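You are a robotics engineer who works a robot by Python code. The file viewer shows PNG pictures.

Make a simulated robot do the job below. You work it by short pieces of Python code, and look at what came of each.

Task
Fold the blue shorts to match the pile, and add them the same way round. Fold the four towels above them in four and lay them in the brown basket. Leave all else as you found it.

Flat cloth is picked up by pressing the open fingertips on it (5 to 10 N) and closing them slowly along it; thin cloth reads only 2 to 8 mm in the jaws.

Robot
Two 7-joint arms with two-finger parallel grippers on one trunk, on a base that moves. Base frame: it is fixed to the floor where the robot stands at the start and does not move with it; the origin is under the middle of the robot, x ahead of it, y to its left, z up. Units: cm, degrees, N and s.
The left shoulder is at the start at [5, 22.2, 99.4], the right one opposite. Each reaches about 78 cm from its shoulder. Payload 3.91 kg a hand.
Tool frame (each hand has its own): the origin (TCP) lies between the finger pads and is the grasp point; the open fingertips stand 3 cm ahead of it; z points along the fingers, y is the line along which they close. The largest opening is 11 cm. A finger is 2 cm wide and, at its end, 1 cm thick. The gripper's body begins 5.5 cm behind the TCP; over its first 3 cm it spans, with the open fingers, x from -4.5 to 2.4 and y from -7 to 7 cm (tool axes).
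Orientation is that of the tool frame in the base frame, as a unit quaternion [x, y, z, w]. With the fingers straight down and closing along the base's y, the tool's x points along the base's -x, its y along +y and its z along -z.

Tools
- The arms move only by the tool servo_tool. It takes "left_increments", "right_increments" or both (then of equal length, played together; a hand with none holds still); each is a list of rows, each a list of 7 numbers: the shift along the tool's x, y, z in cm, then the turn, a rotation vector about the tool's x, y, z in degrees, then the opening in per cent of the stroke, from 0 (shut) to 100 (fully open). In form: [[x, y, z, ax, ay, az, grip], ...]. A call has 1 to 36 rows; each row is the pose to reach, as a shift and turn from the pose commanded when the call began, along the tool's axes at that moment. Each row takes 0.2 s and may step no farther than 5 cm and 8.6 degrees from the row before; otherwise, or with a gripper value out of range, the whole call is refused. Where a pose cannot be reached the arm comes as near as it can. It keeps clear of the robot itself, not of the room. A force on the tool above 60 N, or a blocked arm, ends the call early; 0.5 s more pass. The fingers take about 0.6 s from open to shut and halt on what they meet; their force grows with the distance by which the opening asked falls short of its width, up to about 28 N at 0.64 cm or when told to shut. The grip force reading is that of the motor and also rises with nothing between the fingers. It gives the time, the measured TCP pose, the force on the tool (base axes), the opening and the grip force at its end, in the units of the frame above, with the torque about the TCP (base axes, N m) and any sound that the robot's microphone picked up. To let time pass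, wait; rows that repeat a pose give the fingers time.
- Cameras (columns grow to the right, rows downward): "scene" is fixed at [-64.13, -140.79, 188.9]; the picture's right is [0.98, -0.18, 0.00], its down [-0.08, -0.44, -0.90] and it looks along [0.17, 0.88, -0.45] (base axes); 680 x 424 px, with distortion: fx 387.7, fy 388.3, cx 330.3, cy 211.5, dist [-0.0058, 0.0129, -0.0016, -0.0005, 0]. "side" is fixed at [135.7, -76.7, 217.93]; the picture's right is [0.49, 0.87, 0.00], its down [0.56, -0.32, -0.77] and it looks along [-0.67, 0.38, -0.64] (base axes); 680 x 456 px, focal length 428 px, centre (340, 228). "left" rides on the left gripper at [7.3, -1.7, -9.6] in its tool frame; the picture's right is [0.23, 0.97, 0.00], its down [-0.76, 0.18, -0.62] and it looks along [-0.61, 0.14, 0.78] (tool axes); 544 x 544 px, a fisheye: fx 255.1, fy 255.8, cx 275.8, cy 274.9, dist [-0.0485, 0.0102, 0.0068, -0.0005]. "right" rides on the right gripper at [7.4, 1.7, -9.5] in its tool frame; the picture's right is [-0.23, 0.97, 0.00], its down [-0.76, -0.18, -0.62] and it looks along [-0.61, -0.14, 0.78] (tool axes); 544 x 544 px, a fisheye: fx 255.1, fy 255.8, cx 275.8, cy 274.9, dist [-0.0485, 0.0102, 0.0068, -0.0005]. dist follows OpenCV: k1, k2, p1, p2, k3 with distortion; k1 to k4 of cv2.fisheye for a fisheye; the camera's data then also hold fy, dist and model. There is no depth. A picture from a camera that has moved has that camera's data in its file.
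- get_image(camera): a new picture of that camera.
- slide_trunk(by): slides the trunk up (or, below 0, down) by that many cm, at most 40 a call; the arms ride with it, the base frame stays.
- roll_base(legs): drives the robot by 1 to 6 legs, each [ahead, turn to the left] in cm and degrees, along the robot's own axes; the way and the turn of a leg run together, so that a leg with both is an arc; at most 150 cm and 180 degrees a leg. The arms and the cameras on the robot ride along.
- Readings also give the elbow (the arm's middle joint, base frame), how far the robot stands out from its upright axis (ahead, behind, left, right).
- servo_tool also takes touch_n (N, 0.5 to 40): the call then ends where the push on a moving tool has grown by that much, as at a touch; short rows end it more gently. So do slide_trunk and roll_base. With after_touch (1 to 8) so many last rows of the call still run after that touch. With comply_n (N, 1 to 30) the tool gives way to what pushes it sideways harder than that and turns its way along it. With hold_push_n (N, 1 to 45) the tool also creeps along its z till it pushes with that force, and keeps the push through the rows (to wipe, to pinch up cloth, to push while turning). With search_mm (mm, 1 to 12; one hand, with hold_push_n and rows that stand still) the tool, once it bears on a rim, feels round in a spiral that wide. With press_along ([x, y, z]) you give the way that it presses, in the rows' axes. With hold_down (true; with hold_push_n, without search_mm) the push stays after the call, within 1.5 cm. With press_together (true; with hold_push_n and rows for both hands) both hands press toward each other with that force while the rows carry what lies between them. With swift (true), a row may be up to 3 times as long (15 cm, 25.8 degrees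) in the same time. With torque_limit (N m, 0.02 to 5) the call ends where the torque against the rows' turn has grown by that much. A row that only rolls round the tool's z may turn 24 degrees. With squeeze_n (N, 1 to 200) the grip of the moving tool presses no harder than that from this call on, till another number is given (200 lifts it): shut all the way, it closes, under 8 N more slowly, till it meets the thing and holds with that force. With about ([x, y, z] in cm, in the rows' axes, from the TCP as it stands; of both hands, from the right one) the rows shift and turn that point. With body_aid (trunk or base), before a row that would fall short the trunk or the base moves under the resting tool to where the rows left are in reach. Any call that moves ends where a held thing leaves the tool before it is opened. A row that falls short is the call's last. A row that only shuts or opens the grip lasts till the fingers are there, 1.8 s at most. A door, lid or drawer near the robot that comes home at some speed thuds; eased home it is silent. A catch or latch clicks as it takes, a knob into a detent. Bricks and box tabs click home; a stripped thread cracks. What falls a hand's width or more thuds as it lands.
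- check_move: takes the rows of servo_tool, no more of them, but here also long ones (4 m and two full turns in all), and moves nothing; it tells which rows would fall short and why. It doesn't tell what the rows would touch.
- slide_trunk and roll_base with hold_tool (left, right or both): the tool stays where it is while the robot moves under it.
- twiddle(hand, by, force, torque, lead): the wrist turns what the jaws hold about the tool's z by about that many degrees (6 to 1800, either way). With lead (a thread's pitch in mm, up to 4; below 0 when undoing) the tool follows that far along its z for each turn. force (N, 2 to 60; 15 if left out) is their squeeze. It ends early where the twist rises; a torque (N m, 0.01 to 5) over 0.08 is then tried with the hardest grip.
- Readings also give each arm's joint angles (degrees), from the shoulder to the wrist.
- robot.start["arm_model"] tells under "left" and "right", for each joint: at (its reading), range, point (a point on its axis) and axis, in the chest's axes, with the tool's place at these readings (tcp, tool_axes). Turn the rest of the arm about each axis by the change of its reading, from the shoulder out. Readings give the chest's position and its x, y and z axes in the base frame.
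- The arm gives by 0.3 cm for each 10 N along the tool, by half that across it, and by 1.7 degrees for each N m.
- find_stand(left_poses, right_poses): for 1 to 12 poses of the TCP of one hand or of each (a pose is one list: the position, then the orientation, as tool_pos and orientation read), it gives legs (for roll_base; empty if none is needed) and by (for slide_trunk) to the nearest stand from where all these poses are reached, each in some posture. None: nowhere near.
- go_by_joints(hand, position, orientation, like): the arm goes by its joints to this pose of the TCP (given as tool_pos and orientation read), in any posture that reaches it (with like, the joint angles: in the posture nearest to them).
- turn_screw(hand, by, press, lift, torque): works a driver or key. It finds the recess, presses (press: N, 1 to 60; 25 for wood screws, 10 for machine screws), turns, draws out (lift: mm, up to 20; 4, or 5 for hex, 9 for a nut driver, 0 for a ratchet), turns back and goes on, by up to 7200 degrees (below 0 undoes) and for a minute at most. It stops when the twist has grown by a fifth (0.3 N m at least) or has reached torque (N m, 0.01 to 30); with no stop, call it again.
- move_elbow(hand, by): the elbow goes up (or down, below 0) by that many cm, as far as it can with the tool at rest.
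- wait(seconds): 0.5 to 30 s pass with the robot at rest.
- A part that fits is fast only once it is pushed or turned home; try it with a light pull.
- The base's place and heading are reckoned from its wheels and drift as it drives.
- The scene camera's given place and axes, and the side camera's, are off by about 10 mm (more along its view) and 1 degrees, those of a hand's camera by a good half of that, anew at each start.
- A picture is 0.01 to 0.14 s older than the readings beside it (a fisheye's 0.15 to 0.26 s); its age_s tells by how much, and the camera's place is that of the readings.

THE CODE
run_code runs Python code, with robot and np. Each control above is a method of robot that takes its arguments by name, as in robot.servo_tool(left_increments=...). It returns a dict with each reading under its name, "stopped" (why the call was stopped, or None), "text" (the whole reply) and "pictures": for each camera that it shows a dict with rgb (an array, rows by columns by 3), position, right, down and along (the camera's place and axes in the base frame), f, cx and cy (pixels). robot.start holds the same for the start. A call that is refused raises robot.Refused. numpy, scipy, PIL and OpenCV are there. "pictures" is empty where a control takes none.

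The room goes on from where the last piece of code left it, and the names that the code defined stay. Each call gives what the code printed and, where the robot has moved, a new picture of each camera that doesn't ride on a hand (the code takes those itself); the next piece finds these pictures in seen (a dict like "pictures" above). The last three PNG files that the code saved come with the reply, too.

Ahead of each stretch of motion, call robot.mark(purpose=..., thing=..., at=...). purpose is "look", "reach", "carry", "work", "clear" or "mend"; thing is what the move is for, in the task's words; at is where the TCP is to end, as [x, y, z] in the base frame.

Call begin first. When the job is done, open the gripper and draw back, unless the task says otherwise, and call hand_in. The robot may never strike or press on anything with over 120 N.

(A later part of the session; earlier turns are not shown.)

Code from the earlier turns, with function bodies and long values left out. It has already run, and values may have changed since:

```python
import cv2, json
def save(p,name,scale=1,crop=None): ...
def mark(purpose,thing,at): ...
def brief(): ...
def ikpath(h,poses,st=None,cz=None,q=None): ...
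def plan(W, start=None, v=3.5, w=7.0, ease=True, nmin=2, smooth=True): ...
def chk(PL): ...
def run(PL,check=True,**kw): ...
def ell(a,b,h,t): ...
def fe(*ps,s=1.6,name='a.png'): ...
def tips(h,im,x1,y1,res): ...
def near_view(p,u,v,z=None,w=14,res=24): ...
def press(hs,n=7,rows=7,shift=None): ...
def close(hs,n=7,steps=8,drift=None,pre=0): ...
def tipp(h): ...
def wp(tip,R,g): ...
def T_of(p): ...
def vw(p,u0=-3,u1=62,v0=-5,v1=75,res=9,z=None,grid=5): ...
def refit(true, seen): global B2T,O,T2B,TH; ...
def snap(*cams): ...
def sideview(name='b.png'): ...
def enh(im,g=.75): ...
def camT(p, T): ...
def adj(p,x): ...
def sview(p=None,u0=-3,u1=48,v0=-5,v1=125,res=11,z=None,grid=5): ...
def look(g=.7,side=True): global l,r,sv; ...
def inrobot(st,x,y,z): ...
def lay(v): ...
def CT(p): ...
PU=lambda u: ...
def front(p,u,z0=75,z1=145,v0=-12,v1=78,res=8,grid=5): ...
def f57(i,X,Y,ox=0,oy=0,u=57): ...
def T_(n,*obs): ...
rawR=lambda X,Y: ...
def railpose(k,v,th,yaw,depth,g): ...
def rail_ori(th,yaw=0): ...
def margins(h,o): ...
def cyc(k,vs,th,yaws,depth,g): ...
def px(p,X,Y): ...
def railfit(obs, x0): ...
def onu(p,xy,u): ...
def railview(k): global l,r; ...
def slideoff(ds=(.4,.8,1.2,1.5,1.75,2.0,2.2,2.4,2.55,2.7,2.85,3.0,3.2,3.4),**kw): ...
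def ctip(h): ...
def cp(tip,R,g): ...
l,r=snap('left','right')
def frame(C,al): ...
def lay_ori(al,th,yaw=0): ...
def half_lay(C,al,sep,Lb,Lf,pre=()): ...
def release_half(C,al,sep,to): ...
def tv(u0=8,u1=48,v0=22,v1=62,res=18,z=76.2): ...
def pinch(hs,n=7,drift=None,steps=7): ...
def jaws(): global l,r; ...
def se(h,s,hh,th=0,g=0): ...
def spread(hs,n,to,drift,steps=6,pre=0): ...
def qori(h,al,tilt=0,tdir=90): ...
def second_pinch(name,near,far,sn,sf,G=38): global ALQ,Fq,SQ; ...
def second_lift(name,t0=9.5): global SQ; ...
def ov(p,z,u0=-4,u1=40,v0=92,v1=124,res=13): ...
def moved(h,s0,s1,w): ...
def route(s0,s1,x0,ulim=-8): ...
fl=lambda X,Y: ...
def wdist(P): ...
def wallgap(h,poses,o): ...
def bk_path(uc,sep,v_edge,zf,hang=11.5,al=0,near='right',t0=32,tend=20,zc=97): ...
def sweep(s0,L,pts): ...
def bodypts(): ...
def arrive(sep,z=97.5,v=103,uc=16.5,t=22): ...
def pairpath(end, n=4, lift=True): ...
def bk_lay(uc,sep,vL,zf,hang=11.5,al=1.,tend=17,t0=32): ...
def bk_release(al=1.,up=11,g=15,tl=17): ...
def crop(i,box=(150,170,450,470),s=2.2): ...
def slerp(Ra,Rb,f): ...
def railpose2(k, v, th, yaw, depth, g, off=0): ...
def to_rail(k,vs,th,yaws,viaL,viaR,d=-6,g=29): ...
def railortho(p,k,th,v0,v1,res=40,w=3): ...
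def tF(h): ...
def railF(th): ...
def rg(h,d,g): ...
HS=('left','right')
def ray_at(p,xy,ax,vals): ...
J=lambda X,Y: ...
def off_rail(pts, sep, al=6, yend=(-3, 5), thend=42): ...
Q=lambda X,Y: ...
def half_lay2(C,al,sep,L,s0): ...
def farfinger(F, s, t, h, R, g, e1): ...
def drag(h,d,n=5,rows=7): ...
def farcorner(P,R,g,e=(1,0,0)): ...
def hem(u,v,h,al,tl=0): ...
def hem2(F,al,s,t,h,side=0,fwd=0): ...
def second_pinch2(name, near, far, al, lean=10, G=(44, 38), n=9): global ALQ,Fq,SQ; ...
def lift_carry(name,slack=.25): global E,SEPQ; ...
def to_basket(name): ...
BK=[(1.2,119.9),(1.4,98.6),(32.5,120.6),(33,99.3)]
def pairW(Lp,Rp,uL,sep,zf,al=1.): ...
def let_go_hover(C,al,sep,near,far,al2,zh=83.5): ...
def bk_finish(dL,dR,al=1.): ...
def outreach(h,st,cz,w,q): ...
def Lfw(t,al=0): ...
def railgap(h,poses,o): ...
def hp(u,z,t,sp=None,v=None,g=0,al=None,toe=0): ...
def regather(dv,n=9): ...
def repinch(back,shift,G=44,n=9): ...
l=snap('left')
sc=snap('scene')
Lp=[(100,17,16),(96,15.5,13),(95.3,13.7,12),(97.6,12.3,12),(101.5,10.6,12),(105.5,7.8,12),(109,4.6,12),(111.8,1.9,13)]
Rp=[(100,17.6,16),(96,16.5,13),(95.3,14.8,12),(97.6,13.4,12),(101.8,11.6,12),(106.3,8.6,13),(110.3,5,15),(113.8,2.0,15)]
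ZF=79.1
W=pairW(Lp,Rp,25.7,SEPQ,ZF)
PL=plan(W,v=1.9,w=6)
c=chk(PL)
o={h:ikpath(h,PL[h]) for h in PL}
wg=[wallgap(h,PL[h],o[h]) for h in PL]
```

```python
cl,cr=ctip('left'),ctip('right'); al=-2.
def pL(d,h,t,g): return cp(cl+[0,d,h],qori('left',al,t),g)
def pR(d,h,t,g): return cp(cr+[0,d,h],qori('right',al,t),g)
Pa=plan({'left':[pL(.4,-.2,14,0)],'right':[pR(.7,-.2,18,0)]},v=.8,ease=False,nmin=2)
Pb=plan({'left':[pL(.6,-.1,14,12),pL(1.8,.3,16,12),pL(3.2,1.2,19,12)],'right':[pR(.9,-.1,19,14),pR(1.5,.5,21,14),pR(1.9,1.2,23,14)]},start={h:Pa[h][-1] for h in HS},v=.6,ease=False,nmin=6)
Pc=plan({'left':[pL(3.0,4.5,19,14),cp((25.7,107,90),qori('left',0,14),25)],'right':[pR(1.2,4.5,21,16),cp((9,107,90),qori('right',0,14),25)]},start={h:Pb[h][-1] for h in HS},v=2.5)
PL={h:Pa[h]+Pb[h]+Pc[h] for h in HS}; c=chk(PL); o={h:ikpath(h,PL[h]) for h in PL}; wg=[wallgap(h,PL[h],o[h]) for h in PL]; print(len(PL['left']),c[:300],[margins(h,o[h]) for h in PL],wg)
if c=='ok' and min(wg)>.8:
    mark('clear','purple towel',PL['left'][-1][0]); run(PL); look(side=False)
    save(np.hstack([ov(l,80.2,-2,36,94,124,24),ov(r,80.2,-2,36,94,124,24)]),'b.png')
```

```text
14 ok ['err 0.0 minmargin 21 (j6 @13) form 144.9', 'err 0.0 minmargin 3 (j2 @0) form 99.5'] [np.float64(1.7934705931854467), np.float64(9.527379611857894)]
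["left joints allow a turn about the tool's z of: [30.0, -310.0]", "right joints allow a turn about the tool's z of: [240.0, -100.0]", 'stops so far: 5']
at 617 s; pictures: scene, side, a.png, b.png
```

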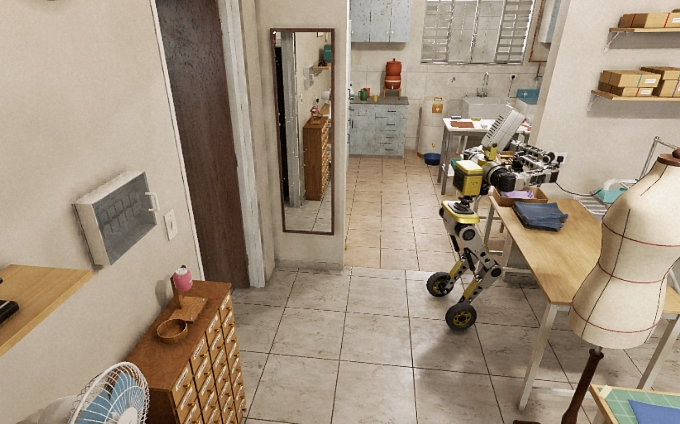

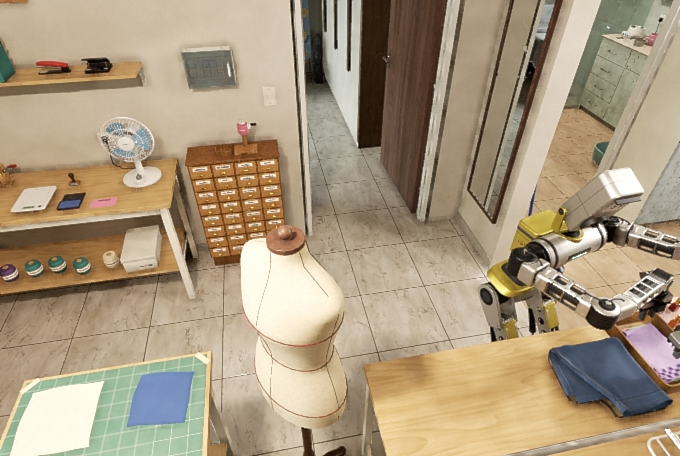

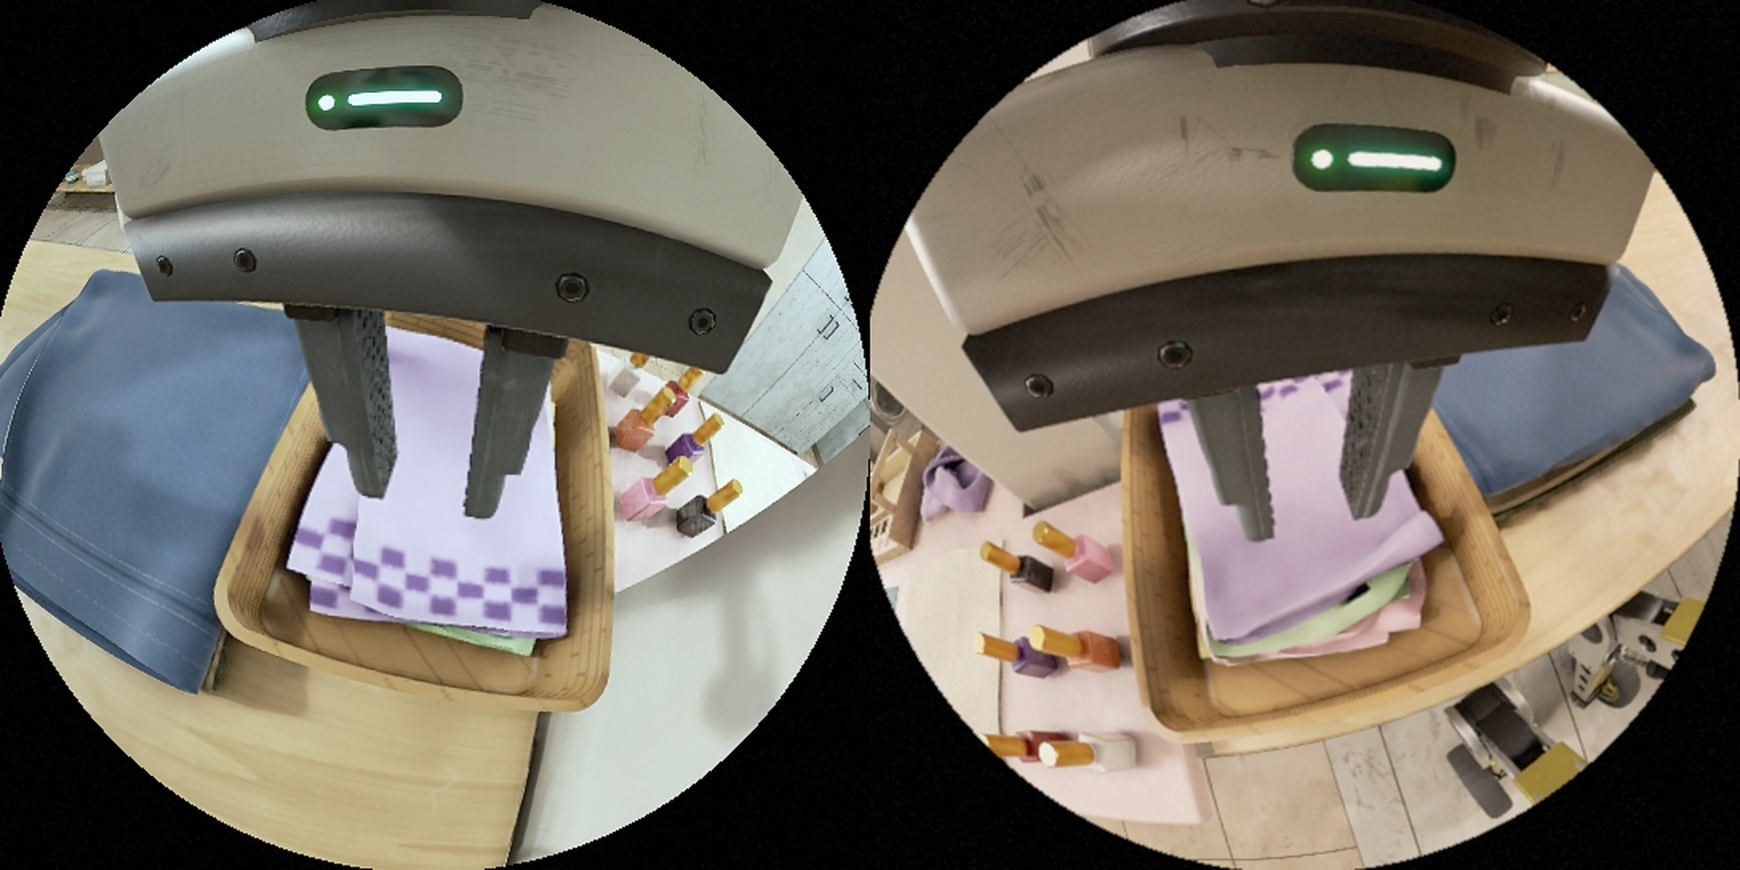

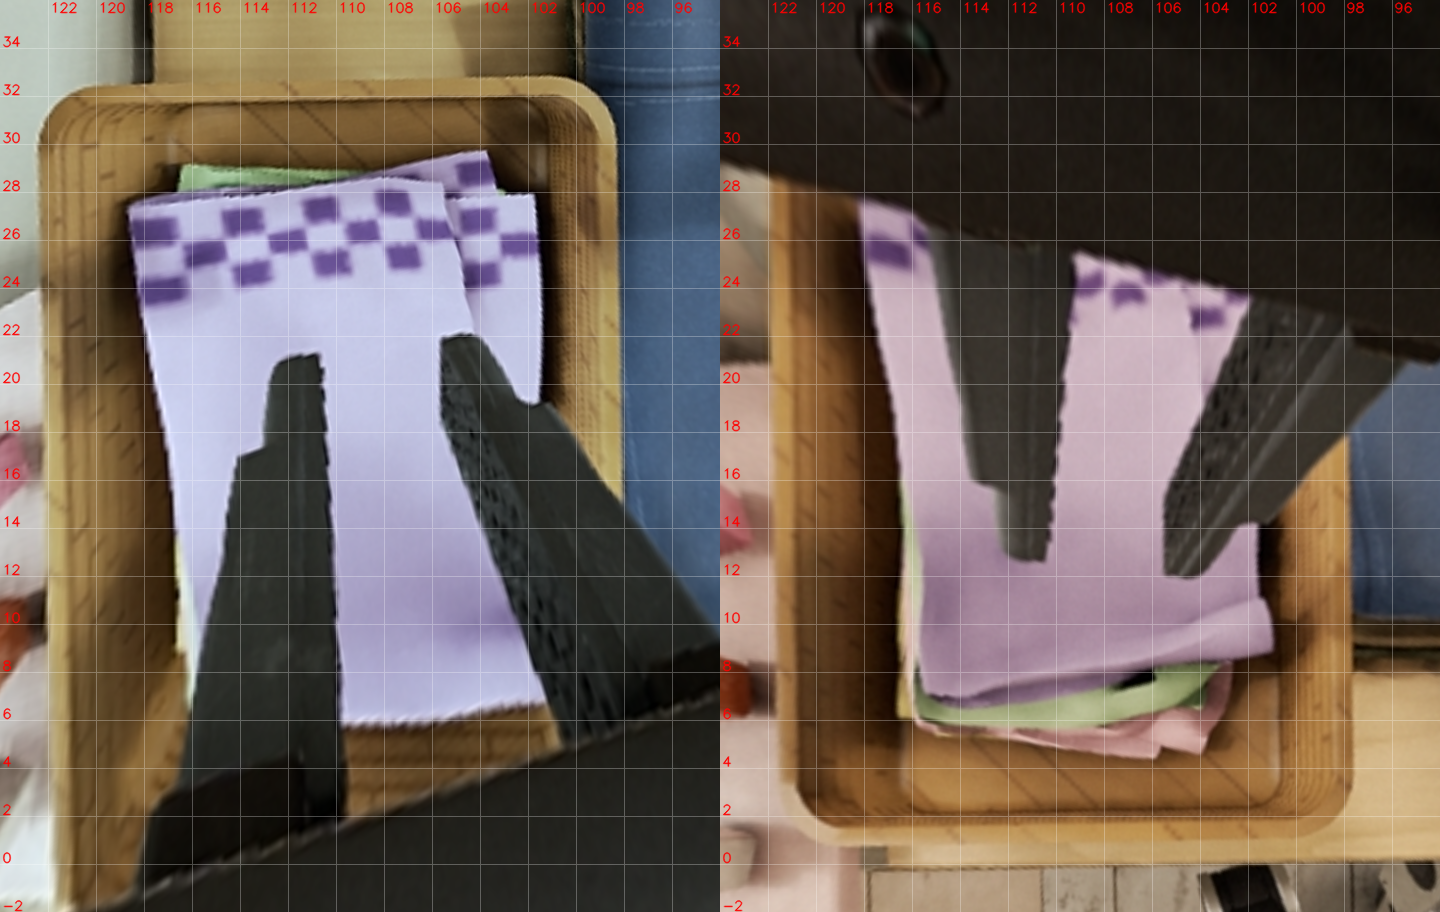

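```python
try:
    brief()
except Exception as e:
    print('brief',e)
```

```text
L tcp [ 25.74 106.15  92.99] F [1.3, 3.0, -1.9] open 2.6 gf 0.1 elbow [  3.47 119.55 114.3 ] q [101.6, 20.8, -102.5, 81.5, 91.8, -93.4, -136.6]
R tcp [  8.94 106.22  92.93] F [-1.1, 0.3, -0.6] open 2.63 gf 0.1 elbow [ 17.74  74.12 109.8 ] q [91.5, -7.0, -86.9, 89.0, -94.2, 80.0, -67.6]
t 617.5 stand [-19.91  80.7   15.89] chest z 108.94 stopped None
at 617 s; pictures: none, as the robot has not moved
```

```python
for tgt in [dict(left=(22,104,101),right=(4,100,101)),dict(left=(20,104,103),right=(3,98,103))]:
    PL=plan({h:[cp(tgt[h],qori(h,0,14),80)] for h in HS})
    print(tgt,len(PL['left']),chk(PL))
```

```text
{'left': (22, 104, 101), 'right': (4, 100, 101)} 5 ok
{'left': (20, 104, 103), 'right': (3, 98, 103)} 6 ok
at 617 s; pictures: scene, side
```

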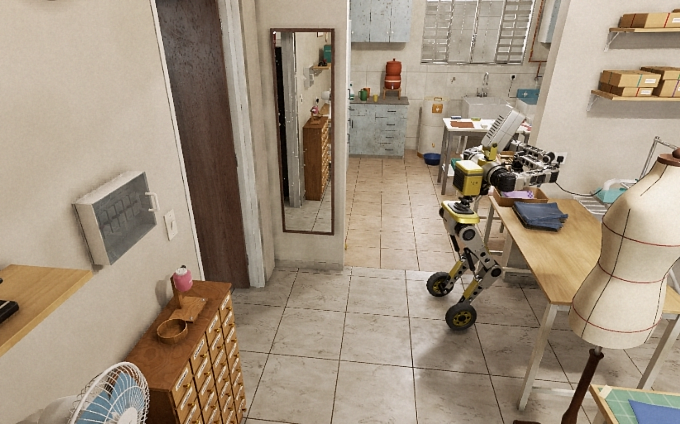

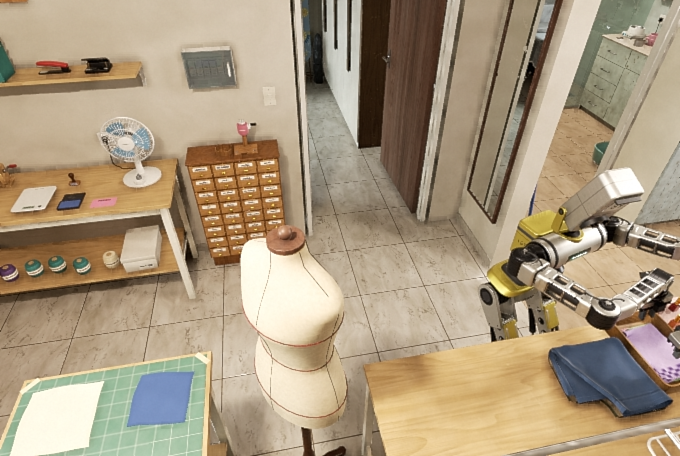

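```python
for tgt in [dict(left=(22,104,101),right=(4,100,101)),dict(left=(20,101,102),right=(3,98,102)),dict(left=(20,98,102),right=(3,95,102))]:
    PL=plan({h:[cp(tgt[h],qori(h,0,14),80)] for h in HS})
    print(tgt,chk(PL))
    for h in HS:
        o=ikpath(h,PL[h]); print('  ',h,margins(h,o),'wallgap %.1f'%wallgap(h,PL[h],o),o[-1]['elbow'].round(1))
```

```text
{'left': (22, 104, 101), 'right': (4, 100, 101)} ok
   left err 0.0 minmargin 11 (j6 @4) form 144.3 wallgap 8.2 [  1.8 119.1 119.7]
   right err 0.0 minmargin 17 (j2 @0) form 95.9 wallgap 14.4 [ 18.3  70.5 115.7]
{'left': (20, 101, 102), 'right': (3, 98, 102)} ok
   left err 0.0 minmargin 9 (j6 @5) form 143.3 wallgap 8.3 [  2.1 118.1 120.5]
   right err 0.0 minmargin 17 (j2 @0) form 94.8 wallgap 14.4 [ 18.5  69.4 116.3]
{'left': (20, 98, 102), 'right': (3, 95, 102)} ok
   left err 0.0 minmargin 9 (j6 @6) form 141.1 wallgap 8.4 [  3.2 116.  120.7]
   right err 0.0 minmargin 18 (j2 @0) form 92.4 wallgap 14.4 [ 19.2  66.9 116.3]
at 617 s; pictures: scene, side
```

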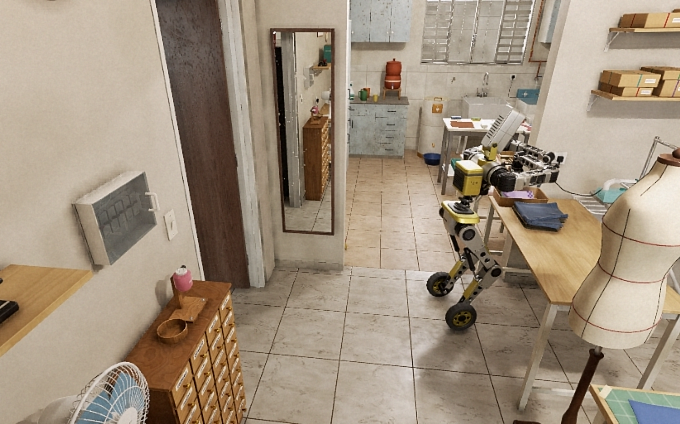

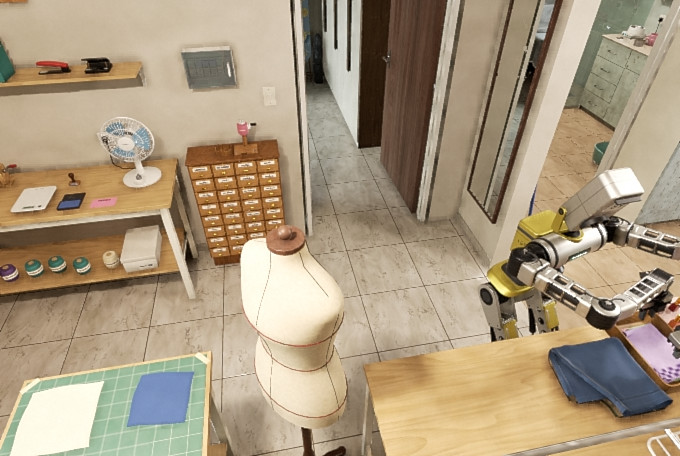

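```python
tgt=dict(left=(22,103,101),right=(4,100,101))
PL=plan({h:[cp(tgt[h],qori(h,0,14),100)] for h in HS})
mark('clear','towels in the brown basket',PL['left'][-1][0])
run(PL); brief(); look()
save(ov(l,80.2,u0=-4,u1=44,v0=60,v1=124,res=10),'c.png')
```

```text
["left joints allow a turn about the tool's z of: [40.0, -320.0]", "right joints allow a turn about the tool's z of: [270.0, -110.0]", 'stops so far: 5']
L tcp [ 22.03 102.3  103.89] F [0.3, 1.6, -1.6] open 11.0 gf 0.1 elbow [  2.1  118.53 120.3 ] q [113.8, 19.5, -97.2, 86.3, 102.9, -103.1, -131.2]
R tcp [  4.11  99.37 103.99] F [0.3, 1.5, -1.4] open 11.0 gf 0.2 elbow [ 18.41  70.67 115.7 ] q [102.1, -0.2, -73.5, 104.7, -81.2, 90.8, -56.3]
t 618.9 stand [-19.91  80.7   15.79] chest z 108.95 stopped None
at 619 s; pictures: scene, side, a.png, b.png, c.png
```

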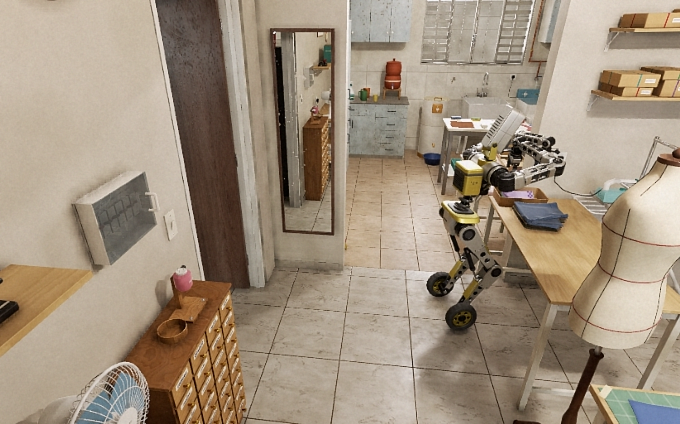

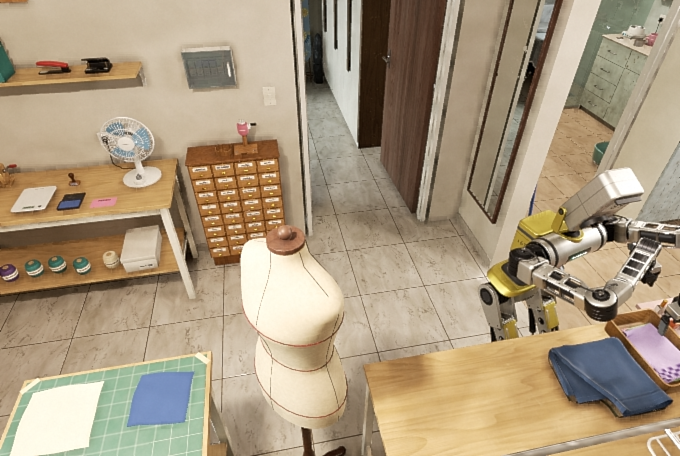

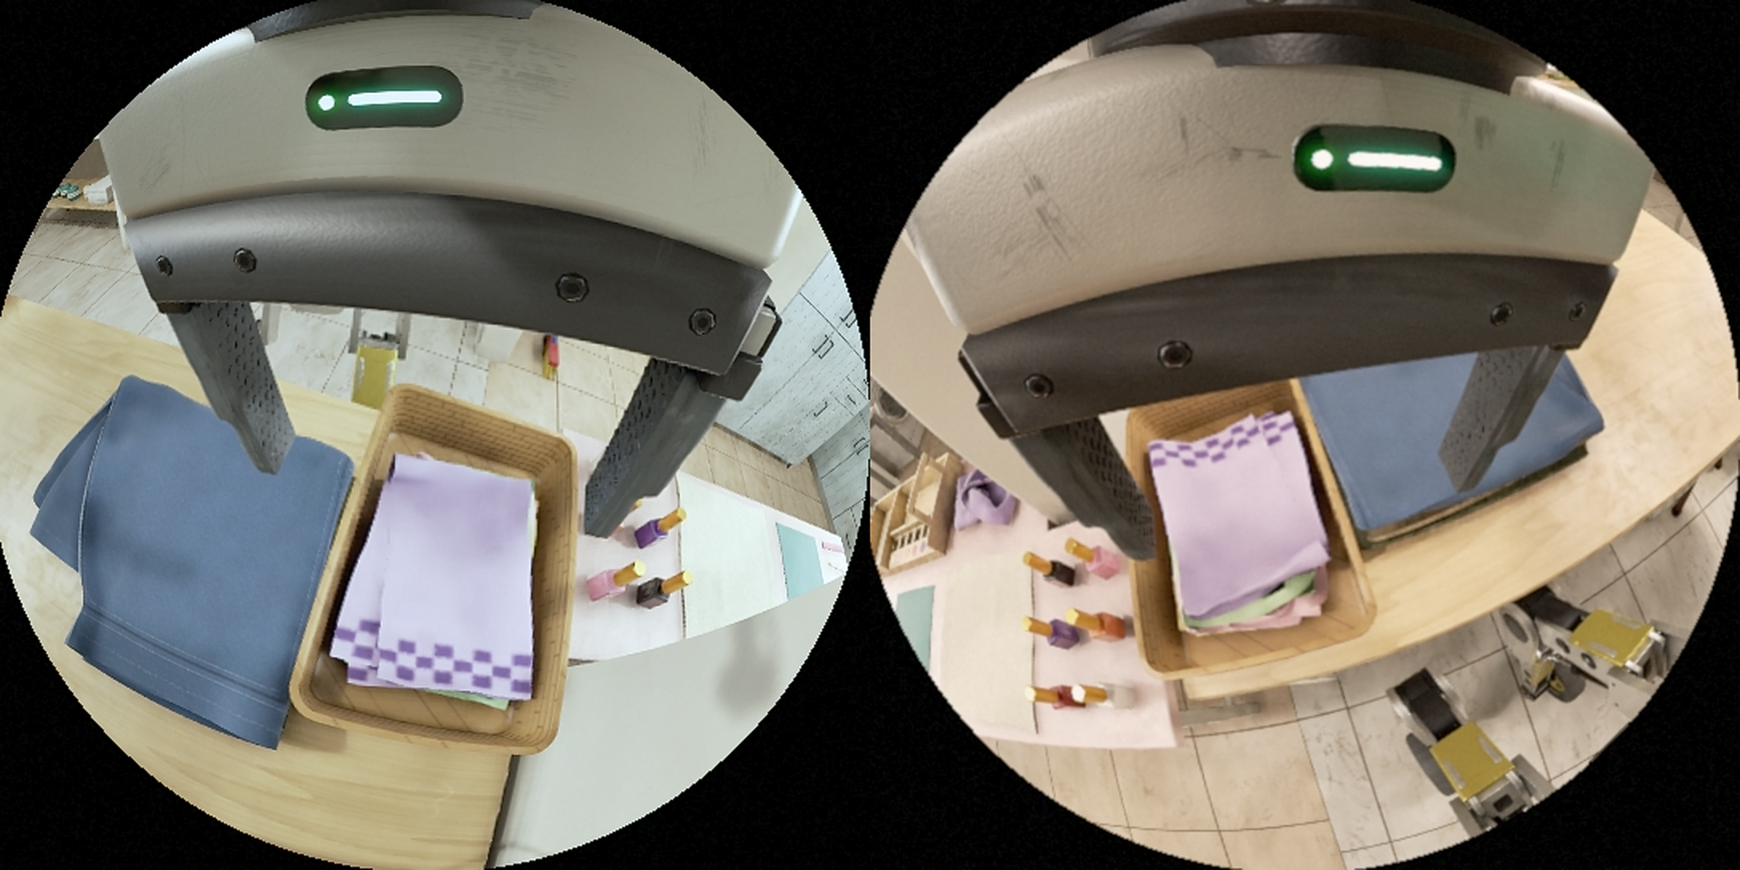

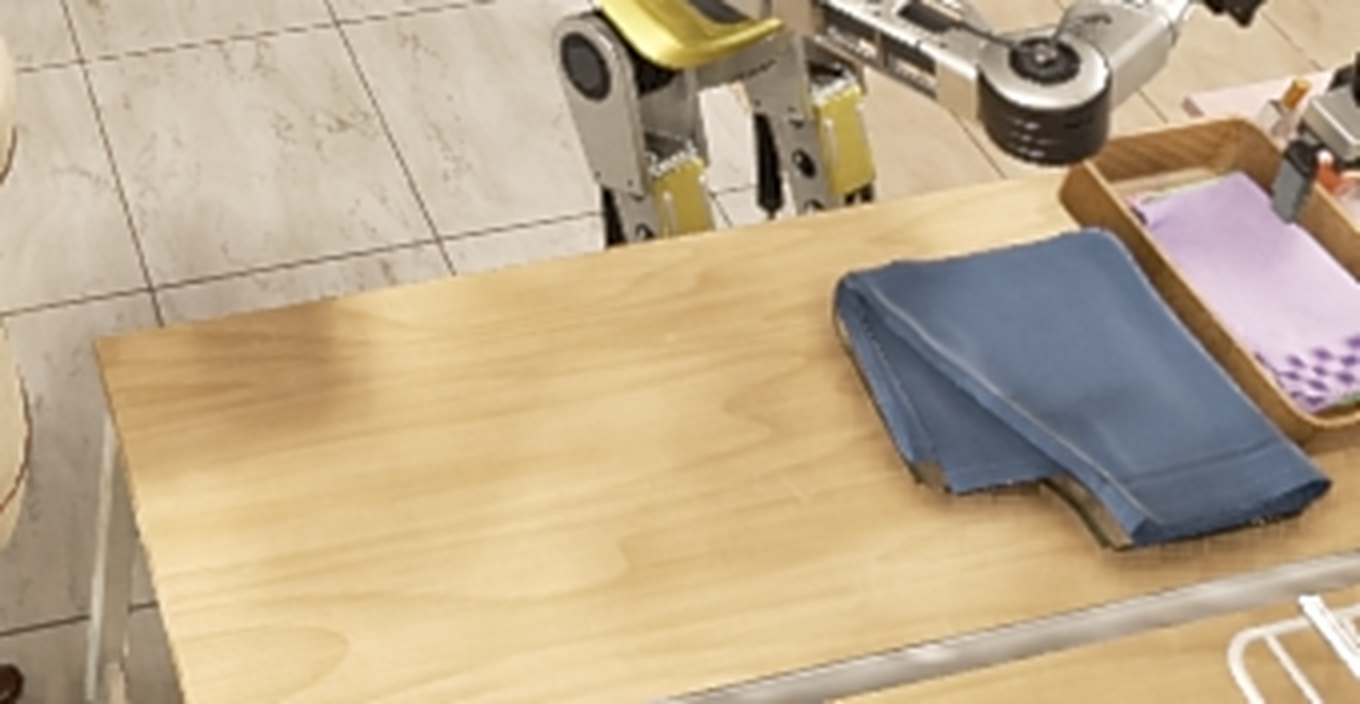

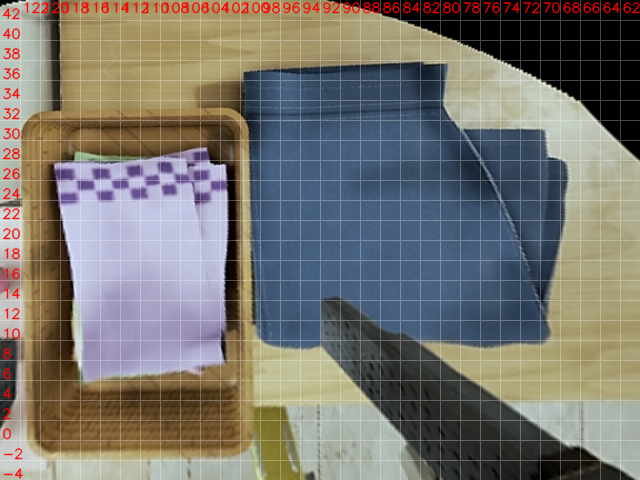

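```python
P0=robot.start['pictures']
now={c:robot.get_image(camera=c)['pictures'][c]['rgb'] for c in ('scene','side')}
save(np.vstack([P0['scene']['rgb'],now['scene']]),'a.png',1.6)
save(np.vstack([P0['side']['rgb'],now['side']]),'b.png',1.6)
```

```text
at 619 s; pictures: a.png, b.png
```

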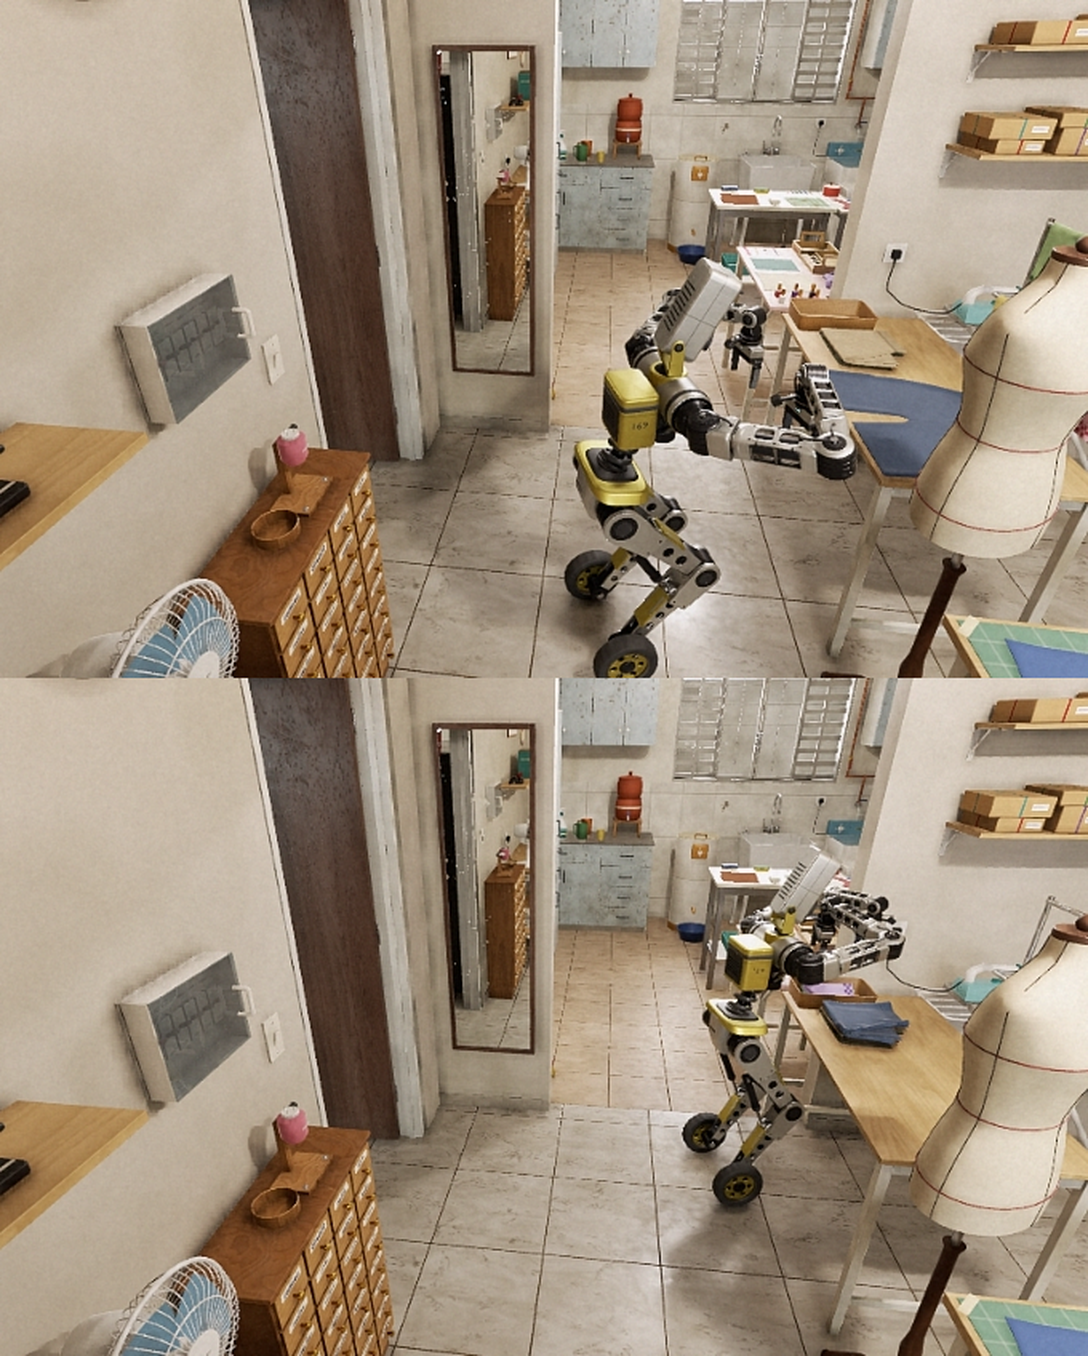

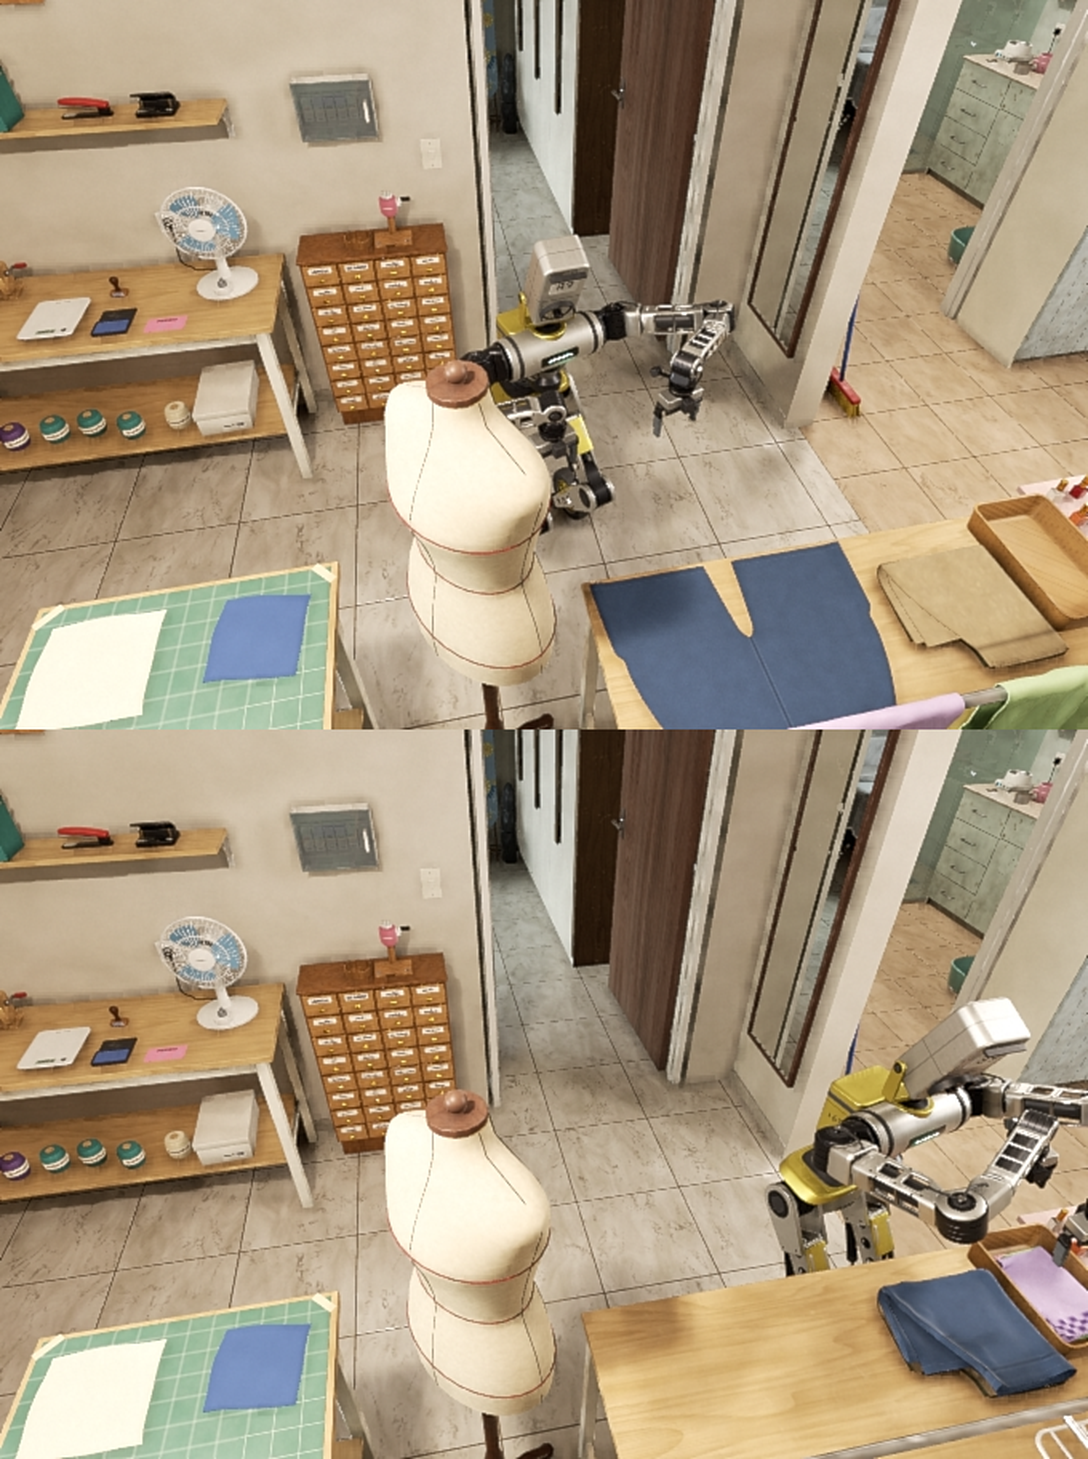

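Request:
hand_in()

```text
Handed in.
```

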